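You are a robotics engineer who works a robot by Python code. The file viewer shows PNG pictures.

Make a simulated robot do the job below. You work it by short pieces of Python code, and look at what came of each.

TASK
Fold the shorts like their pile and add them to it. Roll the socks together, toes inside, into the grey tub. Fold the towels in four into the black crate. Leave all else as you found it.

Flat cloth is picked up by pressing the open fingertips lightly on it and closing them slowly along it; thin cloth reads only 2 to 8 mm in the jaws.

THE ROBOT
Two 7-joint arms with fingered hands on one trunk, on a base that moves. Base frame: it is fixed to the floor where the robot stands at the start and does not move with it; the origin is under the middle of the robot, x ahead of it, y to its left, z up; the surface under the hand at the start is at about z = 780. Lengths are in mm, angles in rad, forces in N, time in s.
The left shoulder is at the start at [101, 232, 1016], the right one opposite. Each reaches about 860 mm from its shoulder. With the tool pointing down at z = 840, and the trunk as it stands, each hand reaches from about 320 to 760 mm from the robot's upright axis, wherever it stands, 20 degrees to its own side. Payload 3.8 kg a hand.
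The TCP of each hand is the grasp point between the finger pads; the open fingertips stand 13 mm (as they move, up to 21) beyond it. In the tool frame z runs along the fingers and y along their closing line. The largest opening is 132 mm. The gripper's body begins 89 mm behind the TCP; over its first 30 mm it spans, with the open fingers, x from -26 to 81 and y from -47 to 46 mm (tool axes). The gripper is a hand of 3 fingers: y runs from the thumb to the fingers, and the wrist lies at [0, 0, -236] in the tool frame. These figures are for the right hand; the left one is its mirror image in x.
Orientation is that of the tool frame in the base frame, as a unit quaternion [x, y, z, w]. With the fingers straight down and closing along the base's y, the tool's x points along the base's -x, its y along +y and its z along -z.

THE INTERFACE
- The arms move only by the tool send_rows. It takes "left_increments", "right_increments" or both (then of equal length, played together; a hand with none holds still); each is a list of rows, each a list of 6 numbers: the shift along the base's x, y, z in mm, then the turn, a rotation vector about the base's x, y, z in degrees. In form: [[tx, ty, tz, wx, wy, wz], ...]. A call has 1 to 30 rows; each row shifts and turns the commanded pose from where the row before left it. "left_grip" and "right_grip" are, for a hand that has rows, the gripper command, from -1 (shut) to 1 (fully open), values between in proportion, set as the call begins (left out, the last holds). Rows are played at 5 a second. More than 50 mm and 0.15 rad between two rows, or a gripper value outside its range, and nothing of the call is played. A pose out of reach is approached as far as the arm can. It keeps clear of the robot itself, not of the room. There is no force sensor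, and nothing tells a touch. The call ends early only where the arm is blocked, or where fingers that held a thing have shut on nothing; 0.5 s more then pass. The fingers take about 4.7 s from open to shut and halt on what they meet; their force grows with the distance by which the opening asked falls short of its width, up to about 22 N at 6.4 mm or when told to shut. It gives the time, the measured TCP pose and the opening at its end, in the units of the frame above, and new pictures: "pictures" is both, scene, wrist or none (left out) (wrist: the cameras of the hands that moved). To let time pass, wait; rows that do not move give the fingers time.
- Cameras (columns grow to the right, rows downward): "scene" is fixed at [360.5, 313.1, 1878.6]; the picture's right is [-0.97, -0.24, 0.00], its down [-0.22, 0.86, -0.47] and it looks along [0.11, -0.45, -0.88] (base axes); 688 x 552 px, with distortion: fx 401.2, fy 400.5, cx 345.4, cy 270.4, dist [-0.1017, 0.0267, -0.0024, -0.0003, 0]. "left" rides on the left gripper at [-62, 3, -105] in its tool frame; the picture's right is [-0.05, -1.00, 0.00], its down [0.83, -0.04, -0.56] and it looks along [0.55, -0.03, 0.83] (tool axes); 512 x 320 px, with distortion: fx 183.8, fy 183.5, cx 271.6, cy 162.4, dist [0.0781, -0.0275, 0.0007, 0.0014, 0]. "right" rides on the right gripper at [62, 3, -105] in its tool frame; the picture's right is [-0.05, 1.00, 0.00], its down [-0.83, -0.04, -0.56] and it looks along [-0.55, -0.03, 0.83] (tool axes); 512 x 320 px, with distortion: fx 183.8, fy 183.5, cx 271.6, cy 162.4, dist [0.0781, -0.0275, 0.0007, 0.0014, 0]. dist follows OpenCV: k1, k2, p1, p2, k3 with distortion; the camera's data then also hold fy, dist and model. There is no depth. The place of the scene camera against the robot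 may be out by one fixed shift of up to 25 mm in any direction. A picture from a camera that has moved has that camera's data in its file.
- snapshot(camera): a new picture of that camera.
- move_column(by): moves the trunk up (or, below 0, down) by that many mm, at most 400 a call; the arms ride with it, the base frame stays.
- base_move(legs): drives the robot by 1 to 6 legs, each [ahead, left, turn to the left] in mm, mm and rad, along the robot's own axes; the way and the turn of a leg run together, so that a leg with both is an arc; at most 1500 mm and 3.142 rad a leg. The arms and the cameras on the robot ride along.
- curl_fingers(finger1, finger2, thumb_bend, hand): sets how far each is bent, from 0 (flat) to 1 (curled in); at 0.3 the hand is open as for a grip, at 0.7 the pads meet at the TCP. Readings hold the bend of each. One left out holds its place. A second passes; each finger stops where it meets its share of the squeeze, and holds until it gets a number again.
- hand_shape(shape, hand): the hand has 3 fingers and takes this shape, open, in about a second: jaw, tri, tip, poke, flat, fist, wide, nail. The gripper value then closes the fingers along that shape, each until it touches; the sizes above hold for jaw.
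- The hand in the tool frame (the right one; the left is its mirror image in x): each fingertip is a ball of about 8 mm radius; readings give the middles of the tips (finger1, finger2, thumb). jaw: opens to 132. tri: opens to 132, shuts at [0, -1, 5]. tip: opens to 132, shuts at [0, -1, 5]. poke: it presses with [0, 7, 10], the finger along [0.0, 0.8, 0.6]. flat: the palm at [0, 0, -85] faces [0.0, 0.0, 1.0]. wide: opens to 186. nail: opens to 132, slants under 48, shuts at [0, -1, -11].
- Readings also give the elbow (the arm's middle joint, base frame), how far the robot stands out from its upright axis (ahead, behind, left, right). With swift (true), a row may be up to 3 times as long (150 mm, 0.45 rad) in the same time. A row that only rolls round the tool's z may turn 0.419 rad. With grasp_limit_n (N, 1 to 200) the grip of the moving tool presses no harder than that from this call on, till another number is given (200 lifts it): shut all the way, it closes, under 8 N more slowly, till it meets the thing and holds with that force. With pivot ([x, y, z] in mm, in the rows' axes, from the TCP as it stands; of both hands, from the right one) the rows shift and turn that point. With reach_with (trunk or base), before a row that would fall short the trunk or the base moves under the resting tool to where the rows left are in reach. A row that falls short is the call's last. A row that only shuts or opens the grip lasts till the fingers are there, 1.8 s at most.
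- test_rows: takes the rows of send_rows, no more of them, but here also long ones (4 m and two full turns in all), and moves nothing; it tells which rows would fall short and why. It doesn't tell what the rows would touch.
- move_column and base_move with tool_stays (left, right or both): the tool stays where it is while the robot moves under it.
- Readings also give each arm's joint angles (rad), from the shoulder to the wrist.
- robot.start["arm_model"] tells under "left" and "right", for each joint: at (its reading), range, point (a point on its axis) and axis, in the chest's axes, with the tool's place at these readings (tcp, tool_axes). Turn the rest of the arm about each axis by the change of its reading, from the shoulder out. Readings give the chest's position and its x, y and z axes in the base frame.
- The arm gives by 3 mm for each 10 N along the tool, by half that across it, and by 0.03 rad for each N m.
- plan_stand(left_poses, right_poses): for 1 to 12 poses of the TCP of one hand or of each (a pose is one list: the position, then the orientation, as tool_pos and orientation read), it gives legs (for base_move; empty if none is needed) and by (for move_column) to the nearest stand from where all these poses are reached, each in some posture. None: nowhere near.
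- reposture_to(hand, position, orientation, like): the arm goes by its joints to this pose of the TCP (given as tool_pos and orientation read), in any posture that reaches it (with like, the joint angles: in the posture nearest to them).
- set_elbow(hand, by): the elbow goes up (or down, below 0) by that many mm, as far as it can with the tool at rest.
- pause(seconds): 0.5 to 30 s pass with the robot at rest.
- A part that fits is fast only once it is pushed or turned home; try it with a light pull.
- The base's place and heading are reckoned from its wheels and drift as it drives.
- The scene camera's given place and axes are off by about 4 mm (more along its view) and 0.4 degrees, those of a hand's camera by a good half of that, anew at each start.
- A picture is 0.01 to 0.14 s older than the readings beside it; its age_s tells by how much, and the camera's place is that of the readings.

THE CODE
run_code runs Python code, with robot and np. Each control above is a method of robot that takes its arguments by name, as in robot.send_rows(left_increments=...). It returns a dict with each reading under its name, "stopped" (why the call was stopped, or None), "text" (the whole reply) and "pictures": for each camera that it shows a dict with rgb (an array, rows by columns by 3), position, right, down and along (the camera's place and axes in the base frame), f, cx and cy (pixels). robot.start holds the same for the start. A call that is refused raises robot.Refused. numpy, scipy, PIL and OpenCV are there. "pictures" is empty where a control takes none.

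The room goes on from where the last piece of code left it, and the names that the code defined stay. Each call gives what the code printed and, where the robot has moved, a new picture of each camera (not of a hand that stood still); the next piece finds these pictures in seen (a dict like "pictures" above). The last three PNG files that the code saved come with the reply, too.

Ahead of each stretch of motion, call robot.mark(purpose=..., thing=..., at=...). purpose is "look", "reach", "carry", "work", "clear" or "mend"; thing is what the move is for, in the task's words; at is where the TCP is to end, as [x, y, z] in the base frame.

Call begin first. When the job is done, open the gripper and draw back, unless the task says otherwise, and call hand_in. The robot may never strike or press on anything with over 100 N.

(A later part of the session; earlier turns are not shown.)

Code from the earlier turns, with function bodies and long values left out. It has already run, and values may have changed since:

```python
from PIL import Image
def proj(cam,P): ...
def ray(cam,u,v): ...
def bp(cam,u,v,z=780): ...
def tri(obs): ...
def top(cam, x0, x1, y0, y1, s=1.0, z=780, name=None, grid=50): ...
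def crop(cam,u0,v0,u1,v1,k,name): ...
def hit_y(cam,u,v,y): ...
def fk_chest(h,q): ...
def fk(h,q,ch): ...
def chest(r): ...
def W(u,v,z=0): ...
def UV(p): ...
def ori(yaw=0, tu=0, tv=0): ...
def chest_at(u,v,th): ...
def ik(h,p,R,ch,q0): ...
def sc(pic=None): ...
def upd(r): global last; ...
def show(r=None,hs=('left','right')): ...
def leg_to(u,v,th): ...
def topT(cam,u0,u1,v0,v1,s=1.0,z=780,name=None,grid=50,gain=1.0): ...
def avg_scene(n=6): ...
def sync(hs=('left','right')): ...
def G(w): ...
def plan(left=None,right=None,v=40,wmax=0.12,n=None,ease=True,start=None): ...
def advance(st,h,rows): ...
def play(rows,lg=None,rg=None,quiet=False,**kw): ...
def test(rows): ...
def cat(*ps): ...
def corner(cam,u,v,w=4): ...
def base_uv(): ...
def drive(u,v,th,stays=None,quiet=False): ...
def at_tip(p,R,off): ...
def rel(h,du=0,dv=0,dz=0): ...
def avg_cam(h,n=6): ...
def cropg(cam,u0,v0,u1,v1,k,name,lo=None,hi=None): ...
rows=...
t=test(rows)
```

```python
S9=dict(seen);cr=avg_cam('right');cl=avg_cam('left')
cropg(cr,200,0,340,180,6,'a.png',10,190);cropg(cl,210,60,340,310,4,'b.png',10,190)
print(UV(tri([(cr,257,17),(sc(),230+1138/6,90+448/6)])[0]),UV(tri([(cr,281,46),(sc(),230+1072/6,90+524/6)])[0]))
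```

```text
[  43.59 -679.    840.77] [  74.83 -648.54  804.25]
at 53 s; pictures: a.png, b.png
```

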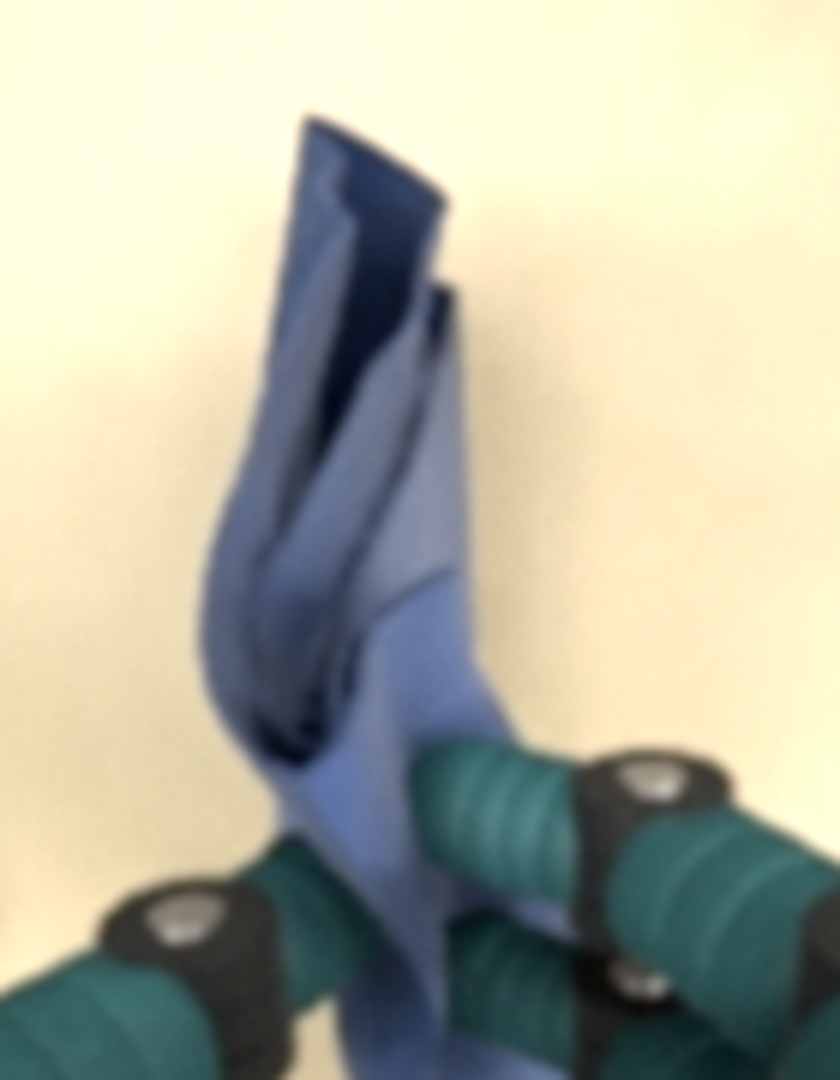

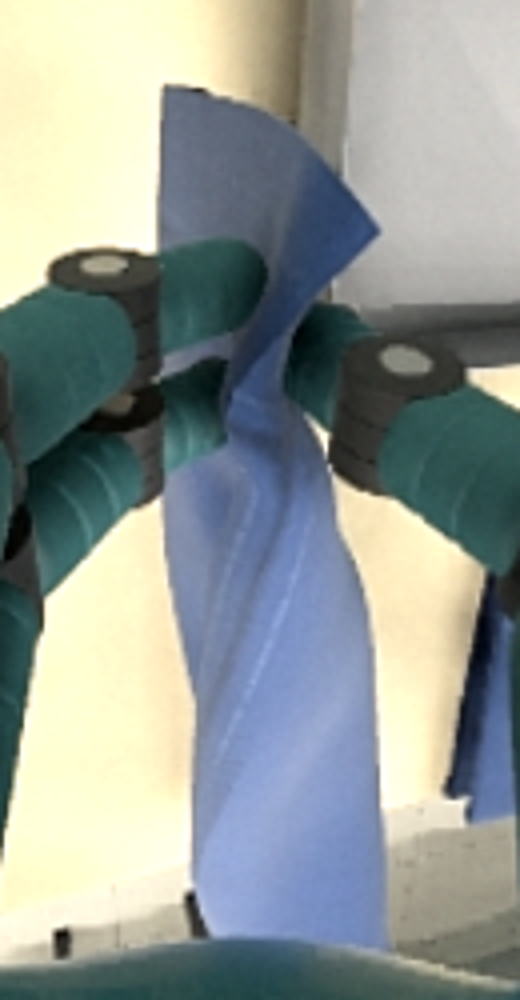

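```python
robot.mark(purpose='mend',thing='shorts',at=W(524,-345,806).tolist())
rows=plan(left=[(W(524,-565,1000),ori(0,7,-15)),(W(524,-385,850),ori(0,0,-15))],
          right=[(W(127,-632,1000),ori(0)),(W(129,-462,850),ori(0))],v=30)
t=test(rows);print(t['text'][:100])
if 'every row is in reach' in t: r=play(rows)
cropg(sc(),230,130,430,280,6,'a.png',10,170)
```

```text
every row is in reach
left fingertips at the last pose, as now bent (base frame): [[825.0, -336.0, 8
t=55.3 N=11 left uvz=[ 523.4 -385.6  849. ] err=[-0.6 -0.6 -1. ] [0.  0.2 0. ] w=0.0 q=[ 1.92  1.94 -1.41  1.59 -1.15  1.29 -0.64] tips=[[-11.8, 4.6, 5.9], [12.2, 3.8, 6.0], [0.4, -11.0, 5.5]]
t=55.3 N=11 right uvz=[ 128.5 -461.5  850.1] err=[-0.5  0.5  0.1] [ 0.1 -0.2 -0.1] w=7.9 q=[ 2.46  0.32 -1.36  1.76  1.85 -1.46 -0.46] tips=[[11.9, 7.3, 3.7], [-11.4, 6.5, 3.9], [0.2, -11.2, 2.9]]
at 55 s; pictures: scene, right, left, a.png
```

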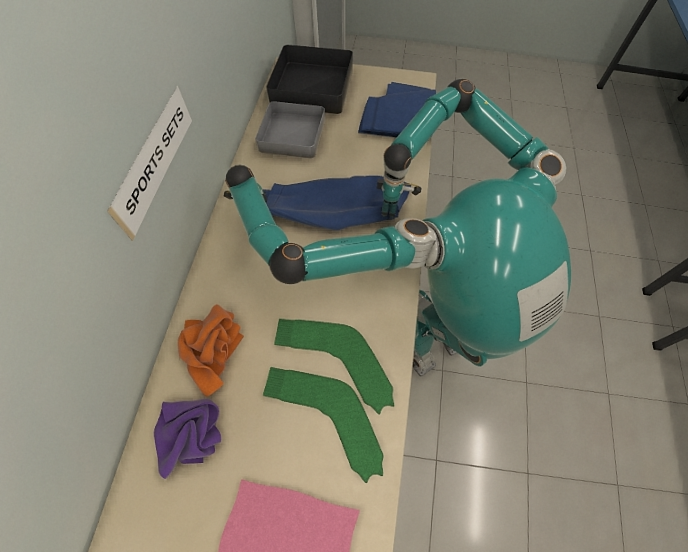

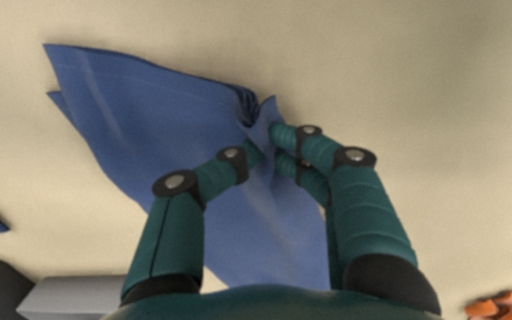

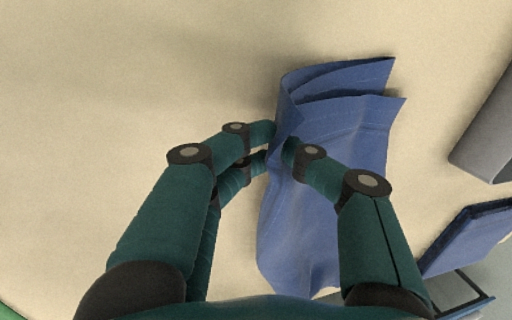

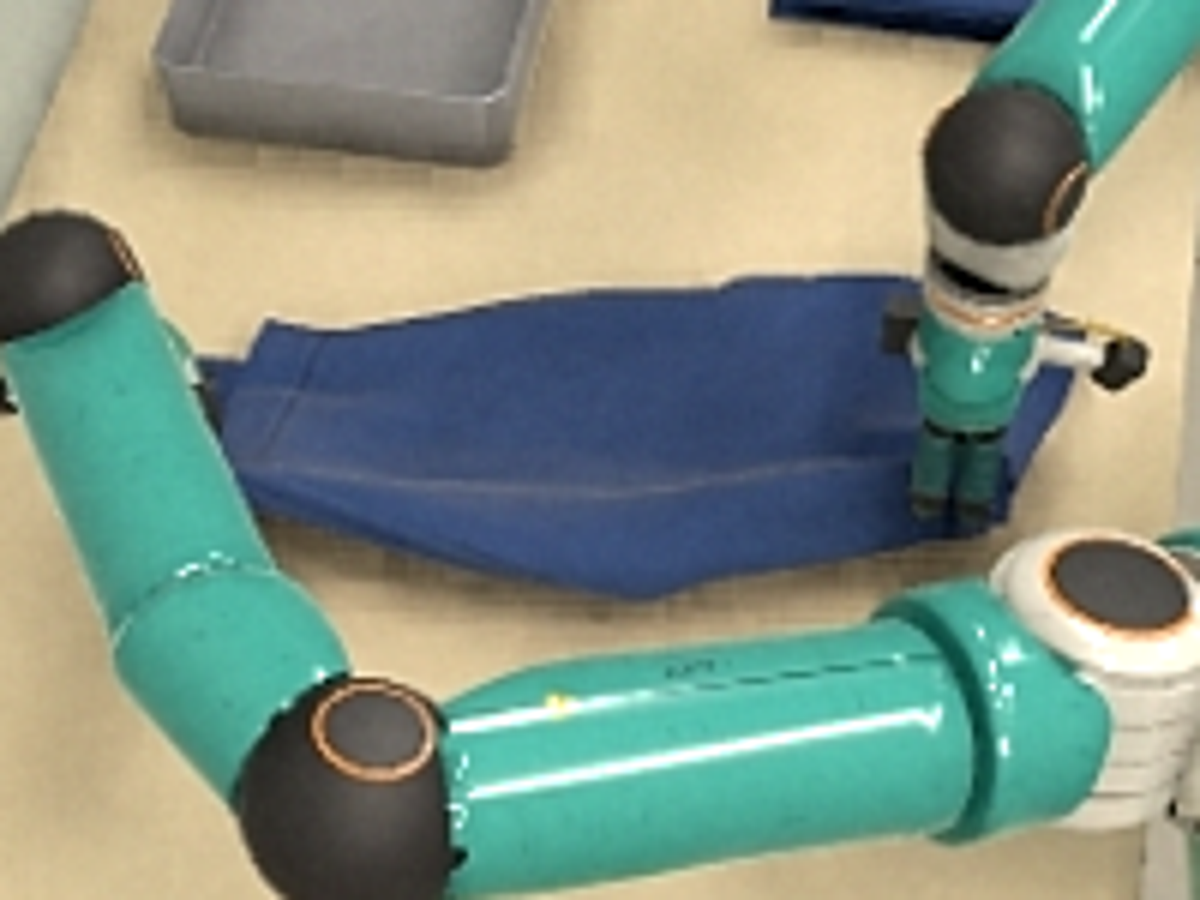

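```python
rows=plan(left=[(W(524,-368,803),ori(0,0,-15))],right=[(W(129,-447,805),ori(0))],v=18)
r=play(rows)
robot.mark(purpose='clear',thing='shorts',at=W(524,-360,860).tolist())
r=play(plan(left=[rel('left',0,4,6)],right=[rel('right',0,0,3)],n=3,ease=False),lg=50,rg=55)
r=play(plan(left=[(W(520,-355,870),ori(0))],right=[rel('right',0,0,62)],v=25))
cropg(sc(),230,130,430,280,6,'a.png',10,170)
```

```text
t=56.9 N=5 left uvz=[ 523.7 -368.2  802.2] err=[-0.3 -0.2 -0.8] [0.1 0.  0. ] w=0.0 q=[ 1.82  1.96 -1.47  1.62 -1.13  1.15 -0.69] tips=[[-11.8, 4.6, 5.9], [12.2, 3.8, 6.0], [0.4, -11.0, 5.5]]
t=56.9 N=5 right uvz=[ 128.9 -447.2  805.4] err=[-0.1 -0.2  0.4] [ 0.1 -0.2 -0.1] w=7.9 q=[ 2.4   0.25 -1.42  1.77  1.77 -1.41 -0.42] tips=[[11.9, 7.3, 3.7], [-11.4, 6.5, 3.9], [0.2, -11.2, 2.9]]
t=57.9 N=3 left uvz=[ 523.8 -364.9  808.1] err=[-0.2 -0.9 -0.9] [0.1 0.  0. ] w=50.6 q=[ 1.82  1.97 -1.46  1.62 -1.12  1.16 -0.7 ] tips=[[-12.3, 33.8, 4.7], [11.9, 32.9, 5.5], [0.3, -34.8, 4.3]]
t=57.9 N=3 right uvz=[ 128.6 -446.7  808.3] err=[-0.4  0.3  0.3] [ 0.1 -0.2 -0.1] w=54.8 q=[ 2.4   0.25 -1.42  1.77  1.77 -1.41 -0.42] tips=[[12.0, 35.0, 5.1], [-12.4, 36.2, 4.9], [0.3, -36.6, 5.0]]
t=59.2 N=4 left uvz=[ 519.8 -355.4  869.9] err=[-0.2 -0.4 -0.1] [-0.1  0.1  0.2] w=50.4 q=[ 1.93  1.86 -1.31  1.55 -1.32  1.61 -0.55] tips=[[-12.3, 33.8, 4.7], [11.9, 32.9, 5.5], [0.3, -34.8, 4.3]]
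t=59.2 N=4 right uvz=[ 128.  -446.9  870.1] err=[-1.   0.1  0.1] [ 0.2 -0.2  0. ] w=55.0 q=[ 2.5   0.29 -1.33  1.74  1.89 -1.49 -0.45] tips=[[12.0, 35.0, 5.1], [-11.9, 35.1, 4.9], [0.3, -36.6, 5.0]]
at 59 s; pictures: scene, right, left, a.png
```

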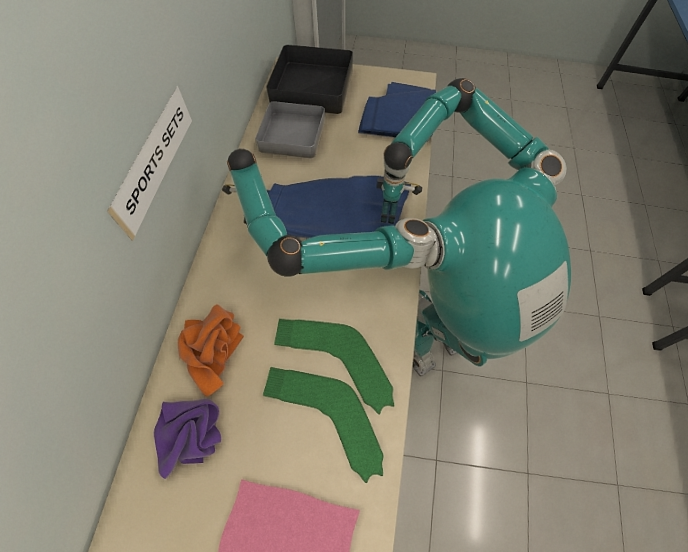

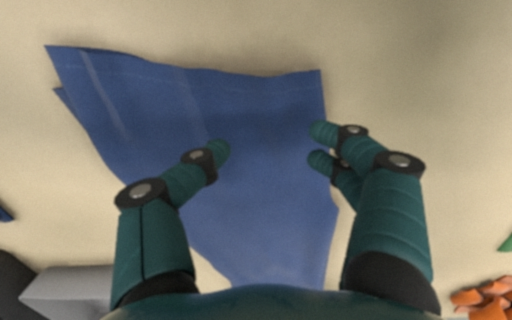

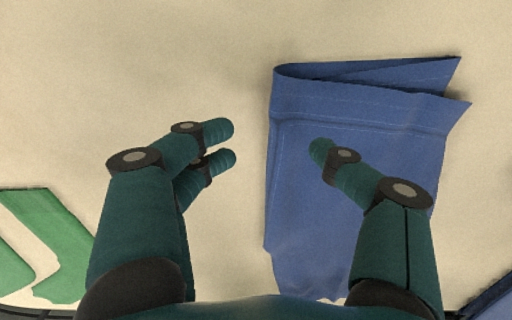

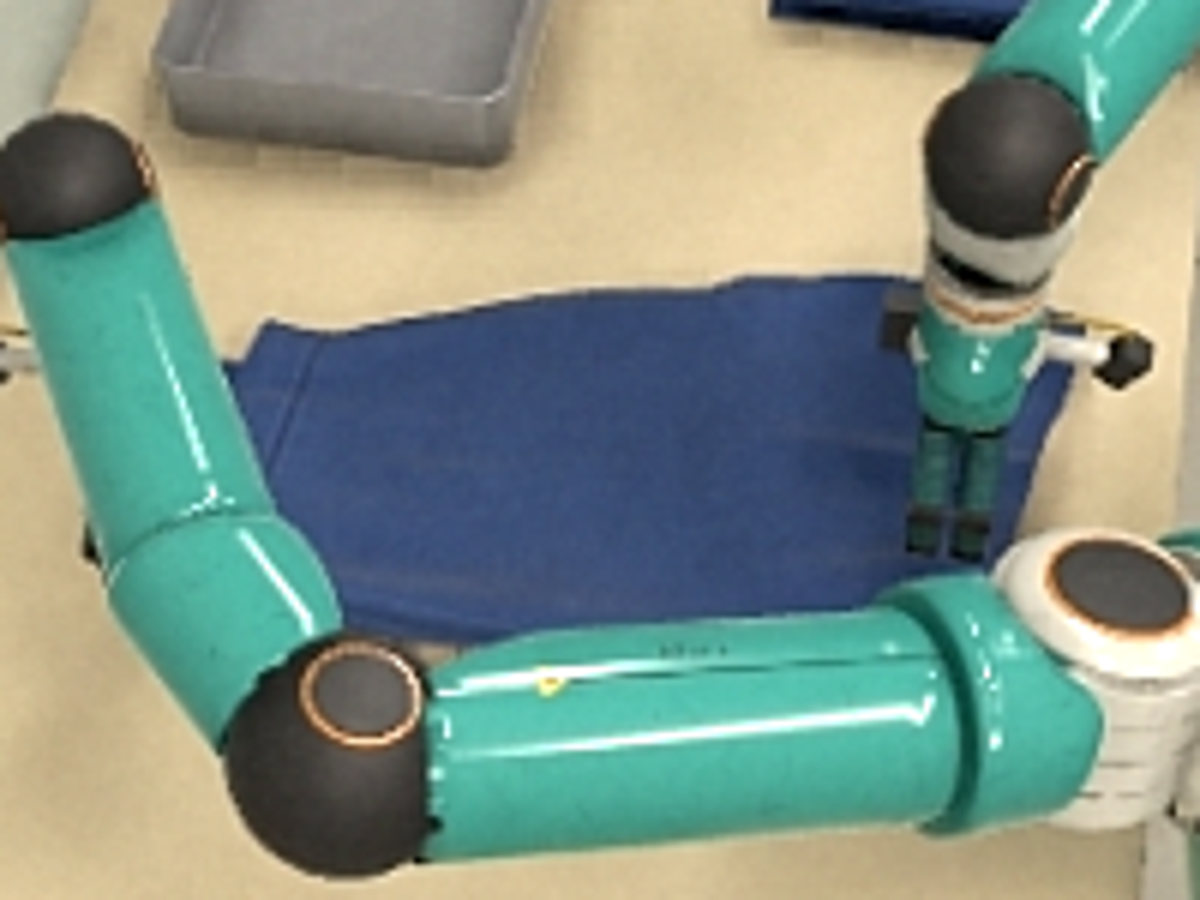

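```python
S10=dict(seen)
a=topT(S10['left'],0,650,-750,-280,1.4,z=785,gain=1.3);b=topT(S10['right'],0,650,-750,-280,1.4,z=785,gain=1.3);c=topT(sc(S10['scene']),0,650,-750,-280,1.4,z=785,gain=1.8)
Image.fromarray(np.hstack([a,b,c])).save('d.png')
```

```text
at 59 s; pictures: d.png
```

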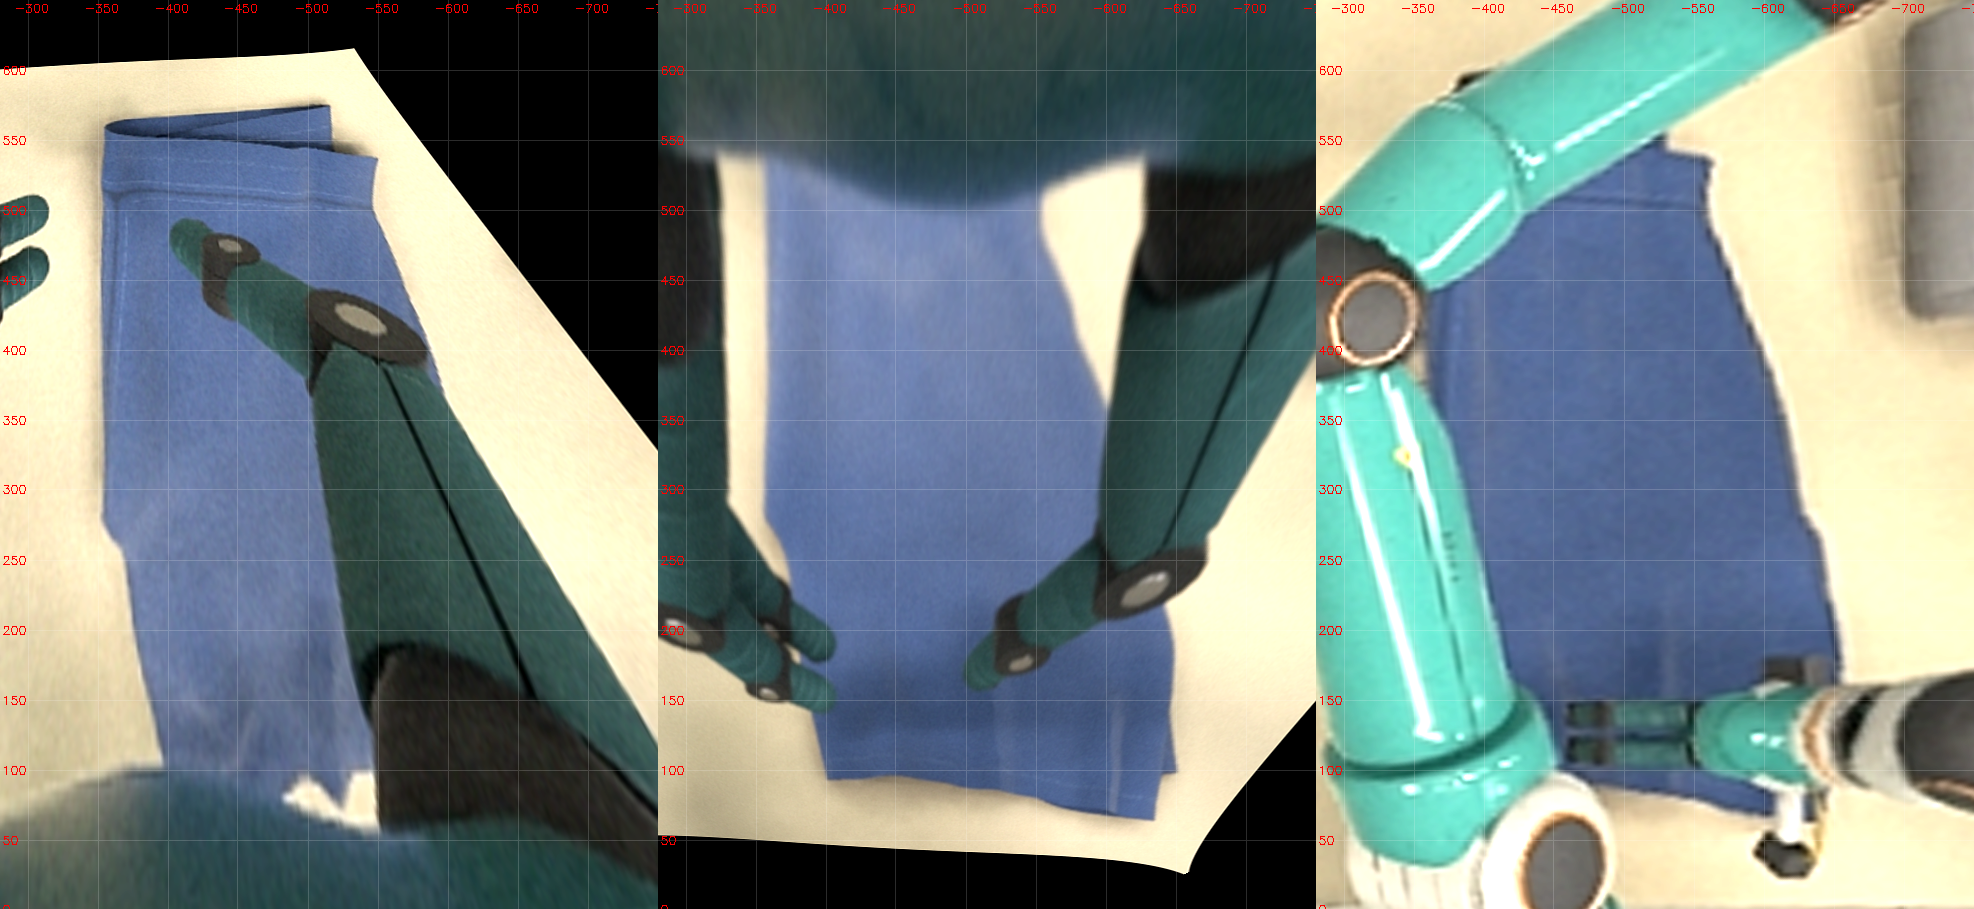

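```python
robot.mark(purpose='mend',thing='shorts',at=W(531,-374,795).tolist())
rows=plan(left=[(W(529,-371,825),ori(0,0,-3)),(W(531,-374,795),ori(0,0,-3))],right=[(W(126,-437,825),ori(0)),(W(125,-436,797),ori(0))],v=22)
r=play(rows,lg=45,rg=44)
cropg(robot.snapshot(camera='left')['pictures']['left'],170,70,400,260,5,'a.png',20,200)
```

```text
t=60.9 N=6 left uvz=[ 531.3 -374.   794.3] err=[ 0.3  0.  -0.7] [-0.1  0.1  0.1] w=45.3 q=[ 1.8   1.81 -1.38  1.54 -1.3   1.36 -0.57] tips=[[-11.7, 30.0, 5.3], [11.8, 30.6, 3.9], [-0.3, -31.2, 3.9]]
t=60.9 N=6 right uvz=[ 124.9 -435.7  798.9] err=[-0.1  0.3  1.9] [ 0.1 -0.2 -0.1] w=44.2 q=[ 2.42  0.22 -1.44  1.78  1.77 -1.38 -0.39] tips=[[12.3, 30.0, 4.9], [-12.4, 29.1, 4.8], [-0.2, -30.8, 4.5]]
at 61 s; pictures: scene, right, left, a.png
```

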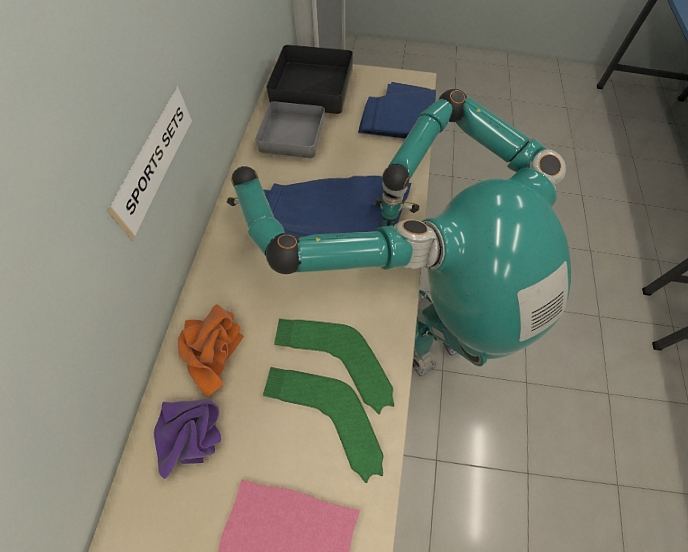

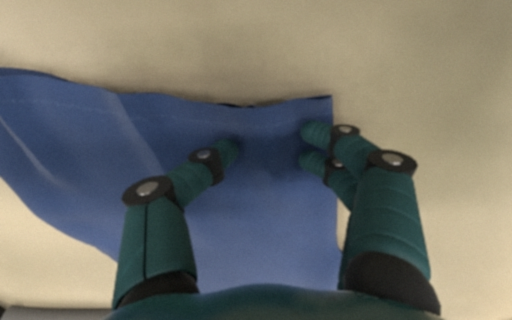

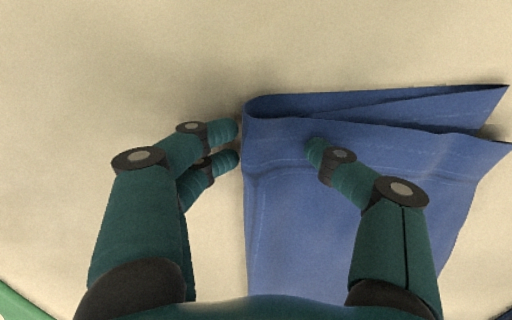

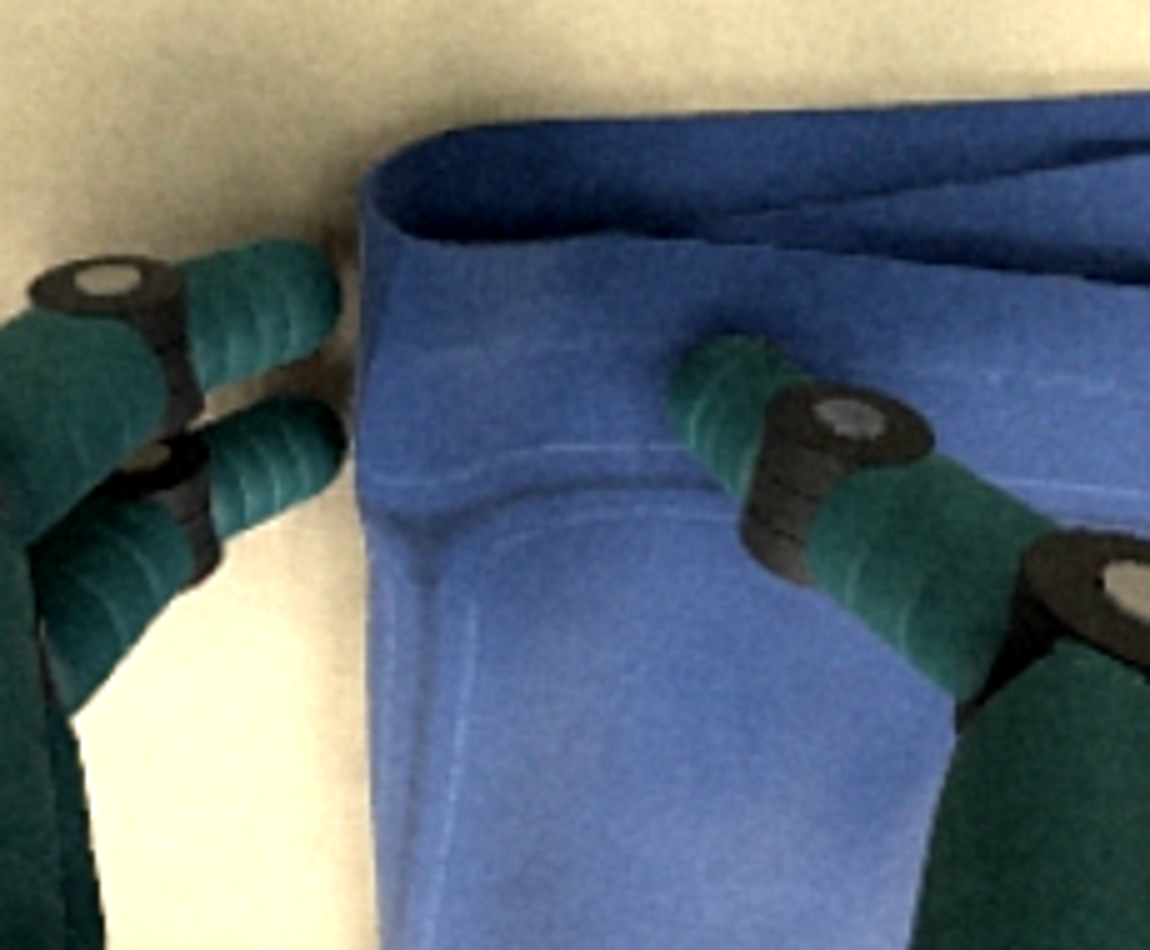

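```python
rows=plan(left=[rel('left',6,18,-.5)],right=[rel('right',0,-8,0)],n=8,ease=False)
rows=cat(rows,{h:np.zeros((1,6)) for h in rows})
r=play(rows,lg=0,rg=0)
cropg(robot.snapshot(camera='left')['pictures']['left'],170,70,400,260,5,'a.png',20,200)
```

```text
t=63.2 N=9 left uvz=[ 537.3 -355.4  795. ] err=[0.3 0.6 0.5] [-0.1  0.1  0.2] w=0.0 q=[ 1.78  1.85 -1.38  1.52 -1.28  1.35 -0.62] tips=[[-11.5, 5.3, 7.8], [11.8, 4.9, 6.3], [0.6, -15.3, 5.4]]
t=63.2 N=9 right uvz=[ 125.  -442.8  799.7] err=[0.  1.2 2.7] [ 0.1 -0.2 -0.1] w=4.8 q=[ 2.41  0.24 -1.44  1.78  1.76 -1.38 -0.4 ] tips=[[12.3, 11.3, 6.6], [-12.3, 13.7, 6.0], [-0.6, -13.7, 5.0]]
at 63 s; pictures: scene, right, left, a.png
```

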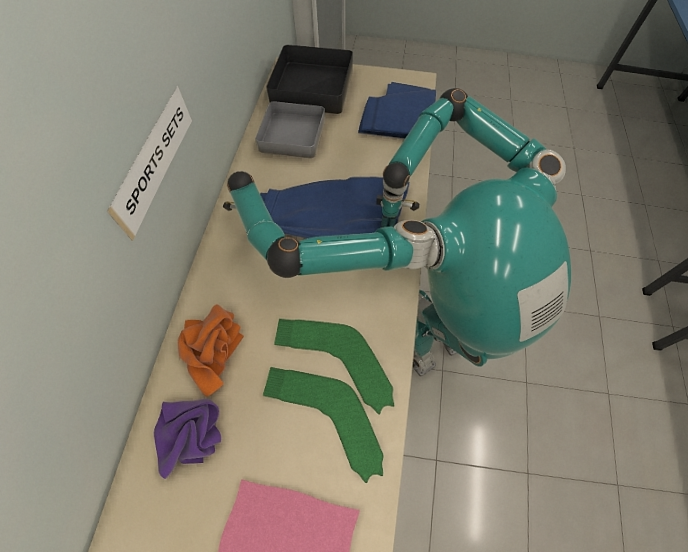

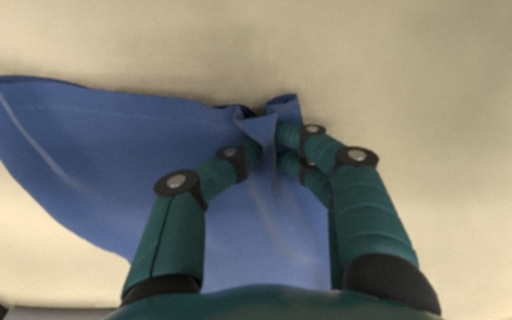

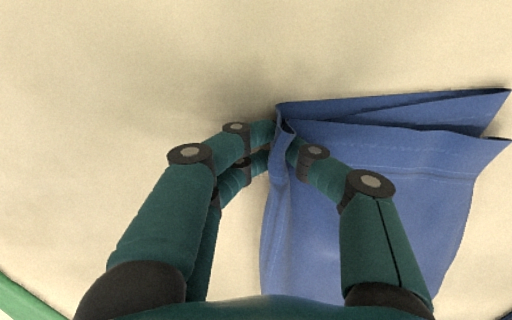

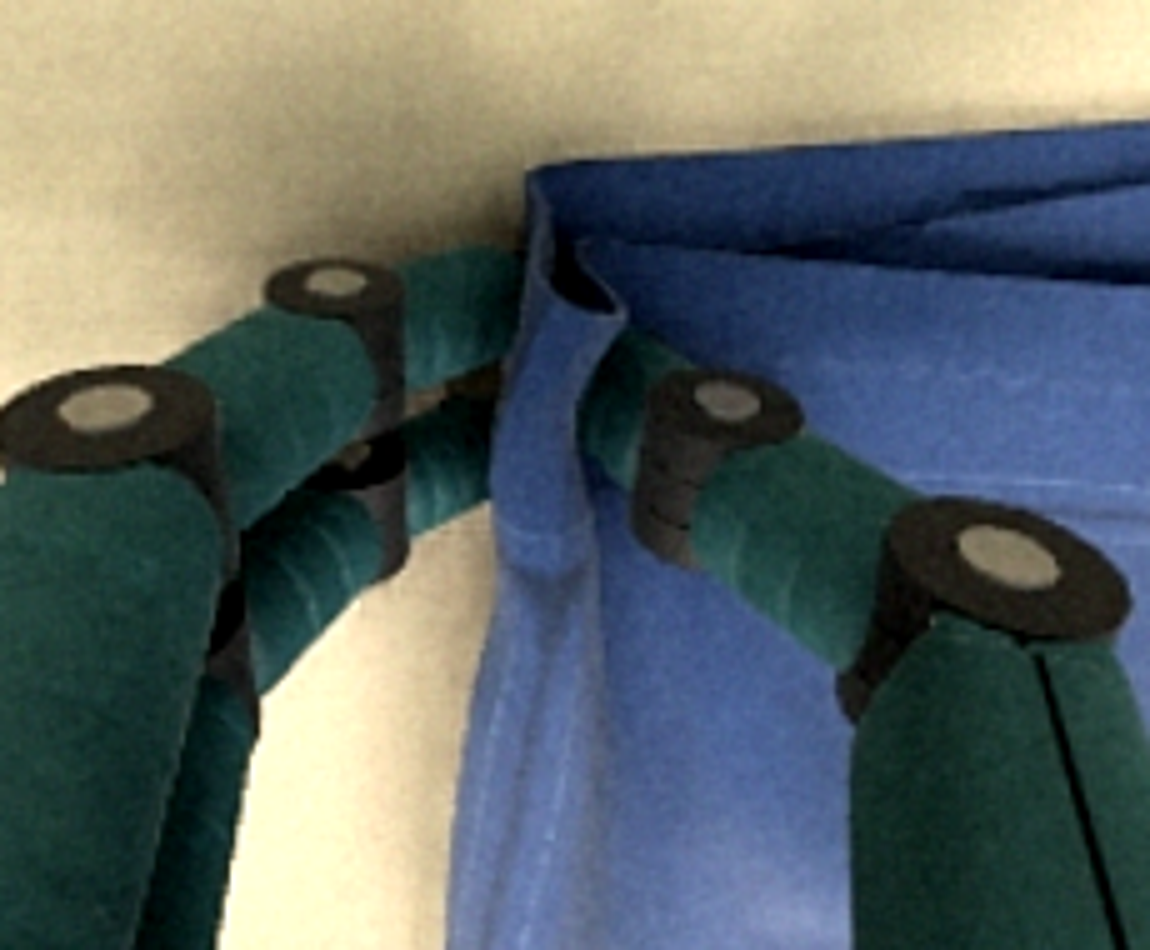

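```python
robot.mark(purpose='mend',thing='shorts',at=W(535,-600,1040).tolist())
rows=plan(left=[(W(537,-400,860),ori(0,2,-5)),(W(536,-510,960),ori(0,6,-12)),(W(535,-595,1040),ori(0,10,-18))],
          right=[(W(124,-480,860),ori(0)),(W(122,-583,960),ori(0)),(W(120,-665,1035),ori(0))],v=36)
t=test(rows);print(t['text'][:100])
if 'every row is in reach' in t: r=play(rows)
cropg(sc(),230,90,430,240,6,'a.png',10,170);cropg(robot.snapshot(camera='right')['pictures']['right'],200,0,340,180,5,'b.png',10,190)
```

```text
every row is in reach
left fingertips at the last pose, as now bent (base frame): [[855.0, -545.0, 1
t=66.5 N=12 left uvz=[ 534.6 -595.  1039.4] err=[-0.4 -0.  -0.6] [ 0.2  0.2 -0.3] w=0.0 q=[ 2.35  1.3  -1.24  1.01 -1.5   1.68 -0.44] tips=[[-12.8, 4.7, 4.1], [12.6, 4.1, 5.8], [-0.2, -12.5, 4.1]]
t=66.5 N=12 right uvz=[ 119.8 -665.2 1034. ] err=[-0.2 -0.2 -1. ] [ 0.1 -0.2  0.1] w=4.0 q=[ 2.56  0.74 -1.21  1.48  2.03 -1.87 -1.02] tips=[[11.3, 9.3, 5.0], [-12.3, 9.7, 5.0], [0.0, -9.7, 3.5]]
at 67 s; pictures: scene, right, left, a.png, b.png
```

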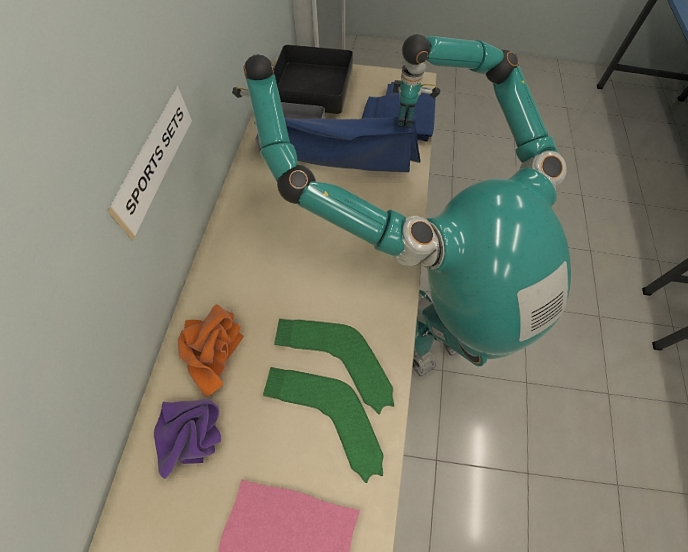

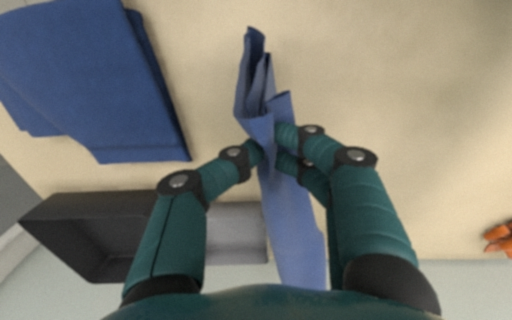

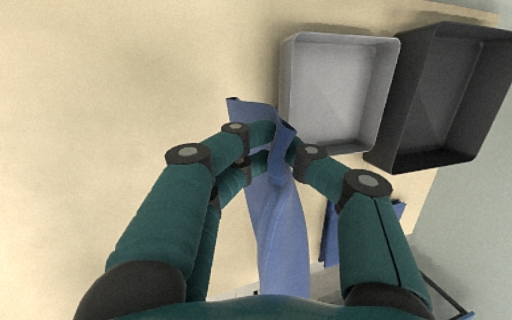

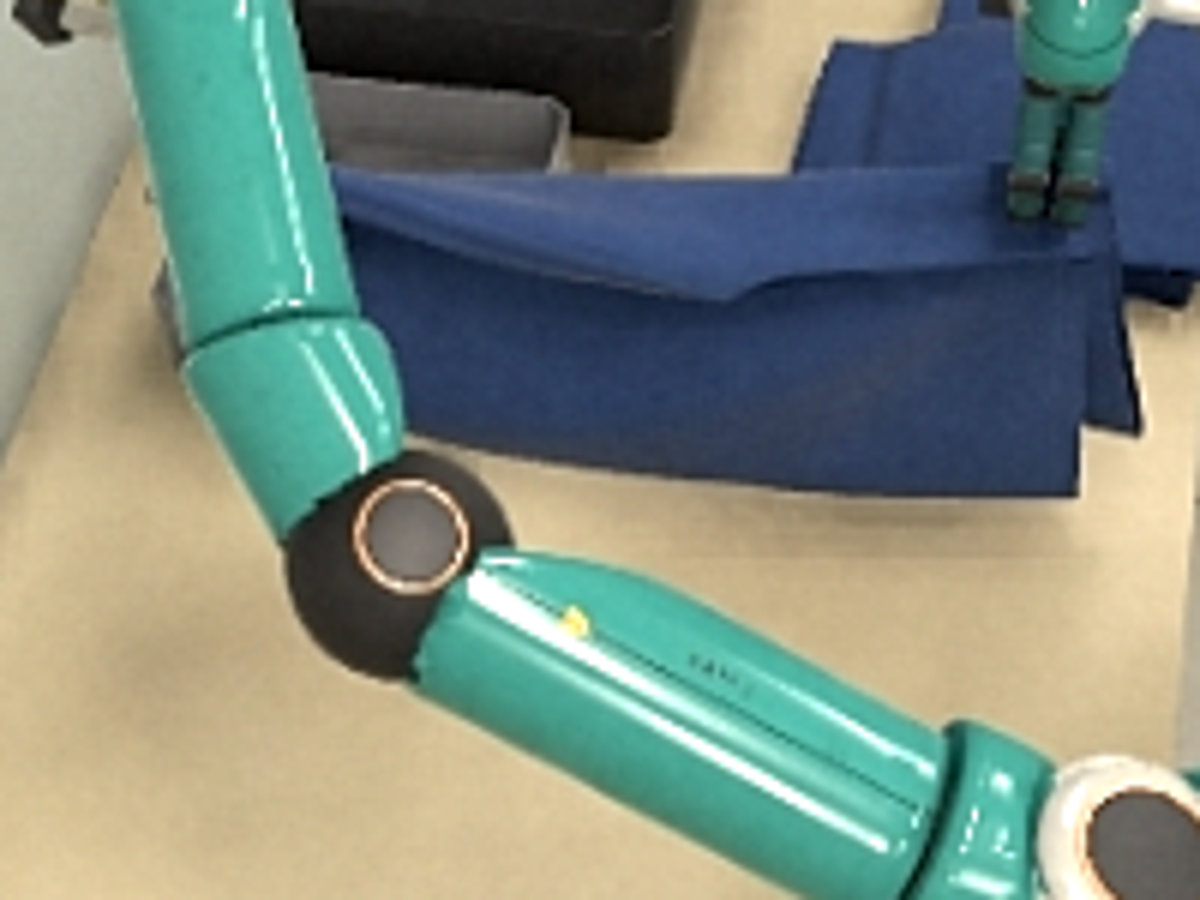

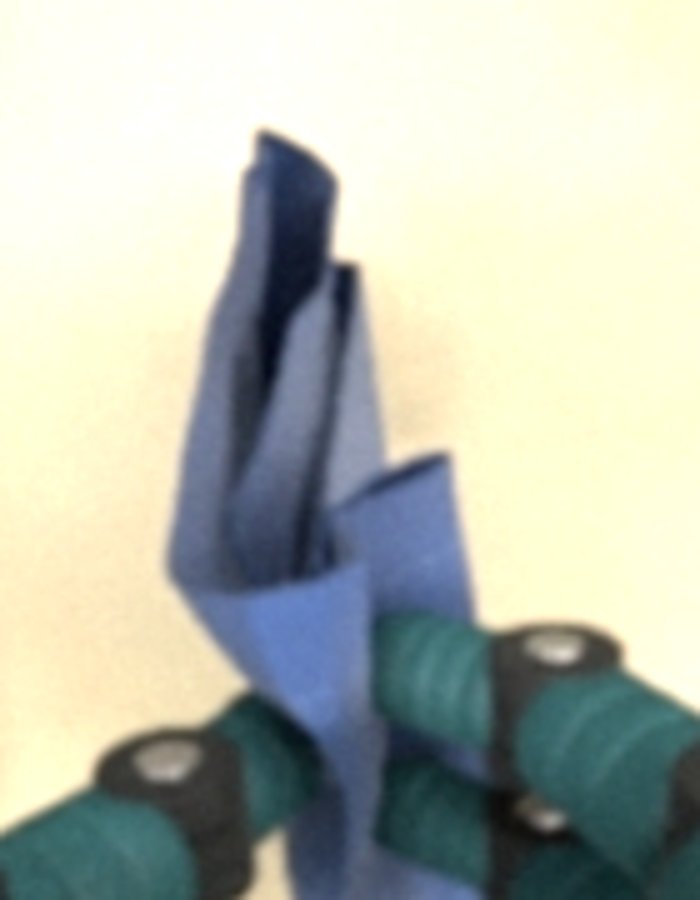

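```python
rows=plan(left=[(W(535,-635,1085),ori(0,14,-30))],right=[(W(116,-640,1020),ori(0))],v=20)
t=test(rows);print(t['text'][:100])
if 'every row is in reach' in t: r=play(rows)
cropg(sc(),230,90,430,240,6,'a.png',10,170);cropg(robot.snapshot(camera='right')['pictures']['right'],200,0,340,180,5,'b.png',10,190)
```

```text
every row is in reach
left fingertips at the last pose, as now bent (base frame): [[858.0, -586.0, 1
t=69.5 N=5 left uvz=[ 534.7 -635.3 1084. ] err=[-0.3 -0.3 -1. ] [ 0.  -0.1 -0. ] w=0.0 q=[ 2.37  1.3  -1.18  1.04 -1.51  1.52 -0.39] tips=[[-12.8, 4.7, 4.1], [12.6, 4.1, 5.8], [-0.2, -12.5, 4.1]]
t=69.5 N=5 right uvz=[ 116.4 -640.3 1019.8] err=[ 0.4 -0.3 -0.2] [ 0.1 -0.3  0.1] w=4.0 q=[ 2.55  0.72 -1.2   1.56  2.04 -1.83 -0.94] tips=[[11.3, 9.3, 5.0], [-12.3, 9.7, 5.0], [0.0, -9.7, 3.5]]
at 70 s; pictures: scene, right, left, a.png, b.png
```

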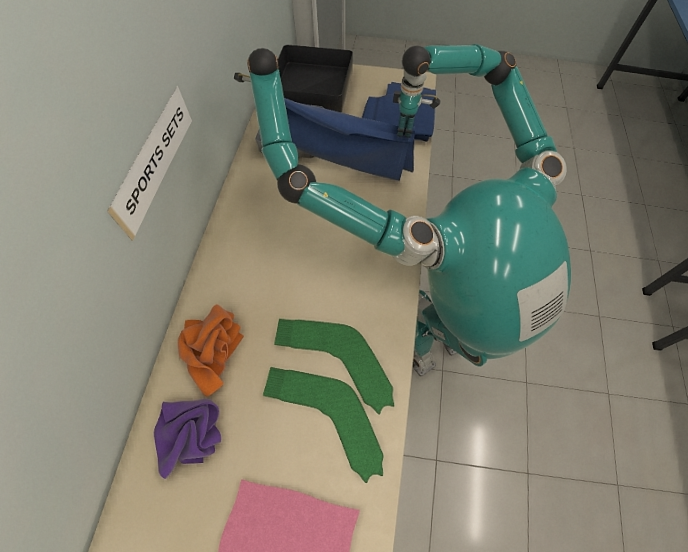

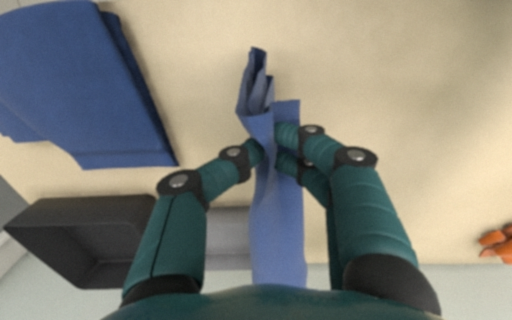

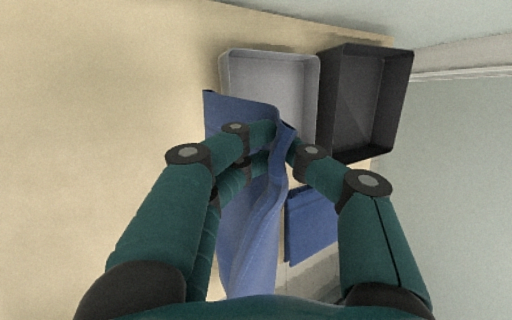

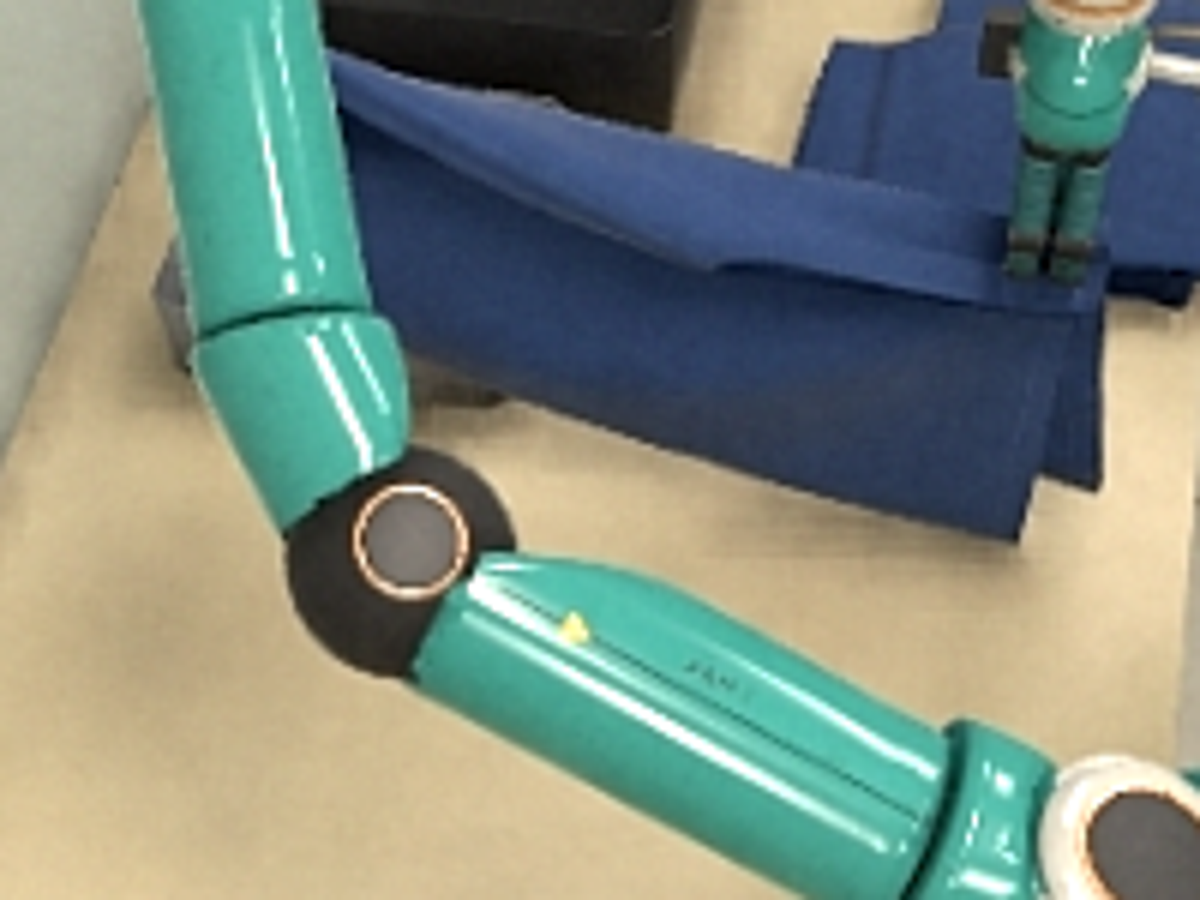

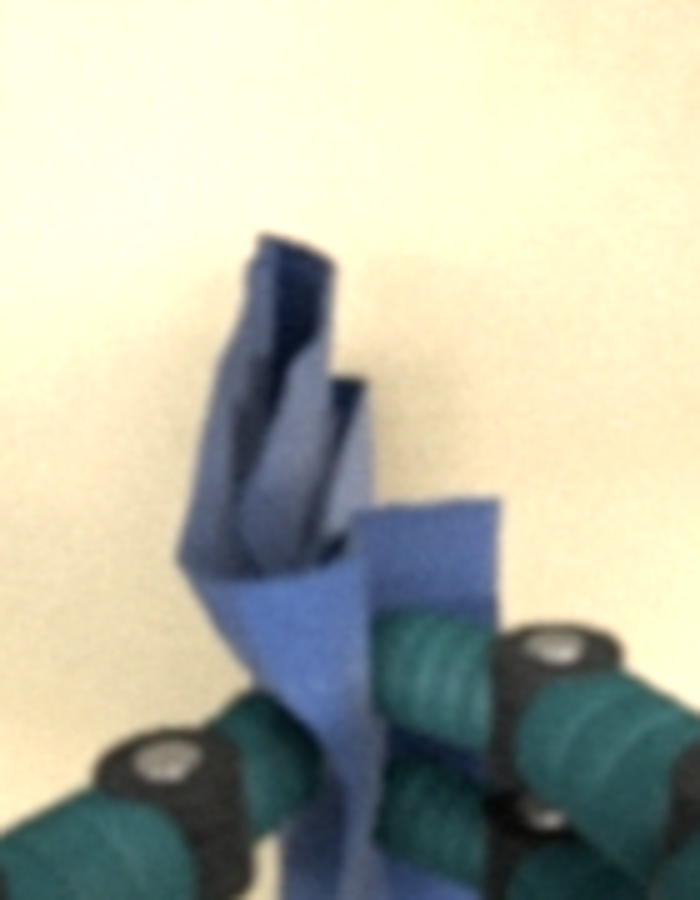

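```python
r=play(plan(left=[rel('left',-35,0,5)],right=[rel('right',25,0,15)],n=2,ease=False))
cropg(sc(),230,90,430,240,5,'a.png',10,170)
r=play(plan(left=[rel('left',38,0,-5)],right=[rel('right',-27,0,-5)],n=2,ease=False))
cropg(sc(),230,90,430,240,5,'b.png',10,170)
```

```text
t=71.1 N=2 left uvz=[ 500.1 -635.3 1088.8] err=[ 0.1 -0.3 -1.2] [-0.1 -0.2  0.1] w=0.0 q=[ 2.37  1.35 -1.16  1.21 -1.51  1.54 -0.26] tips=[[-12.8, 4.7, 4.1], [12.6, 4.1, 5.8], [-0.2, -12.5, 4.1]]
t=71.1 N=2 right uvz=[ 140.9 -640.4 1034.6] err=[-0.1 -0.4 -0.4] [ 0.1 -0.1  0.2] w=4.0 q=[ 2.59  0.65 -1.23  1.4   2.03 -1.85 -1.01] tips=[[11.3, 9.3, 5.0], [-12.3, 9.7, 5.0], [0.0, -9.7, 3.5]]
t=72.3 N=2 left uvz=[ 537.  -635.5 1083.5] err=[-1.  -0.5 -1.5] [ 0.   0.1 -0.2] w=0.0 q=[ 2.37  1.29 -1.17  1.02 -1.52  1.53 -0.41] tips=[[-12.8, 4.7, 4.1], [12.6, 4.1, 5.8], [-0.2, -12.5, 4.1]]
t=72.3 N=2 right uvz=[ 114.7 -640.5 1030.3] err=[ 0.7 -0.5  0.3] [ 0.  -0.2  0.1] w=4.0 q=[ 2.57  0.72 -1.21  1.53  2.05 -1.84 -0.95] tips=[[11.3, 9.3, 5.0], [-12.3, 9.7, 5.0], [0.0, -9.7, 3.5]]
at 72 s; pictures: scene, right, a.png, b.png
```

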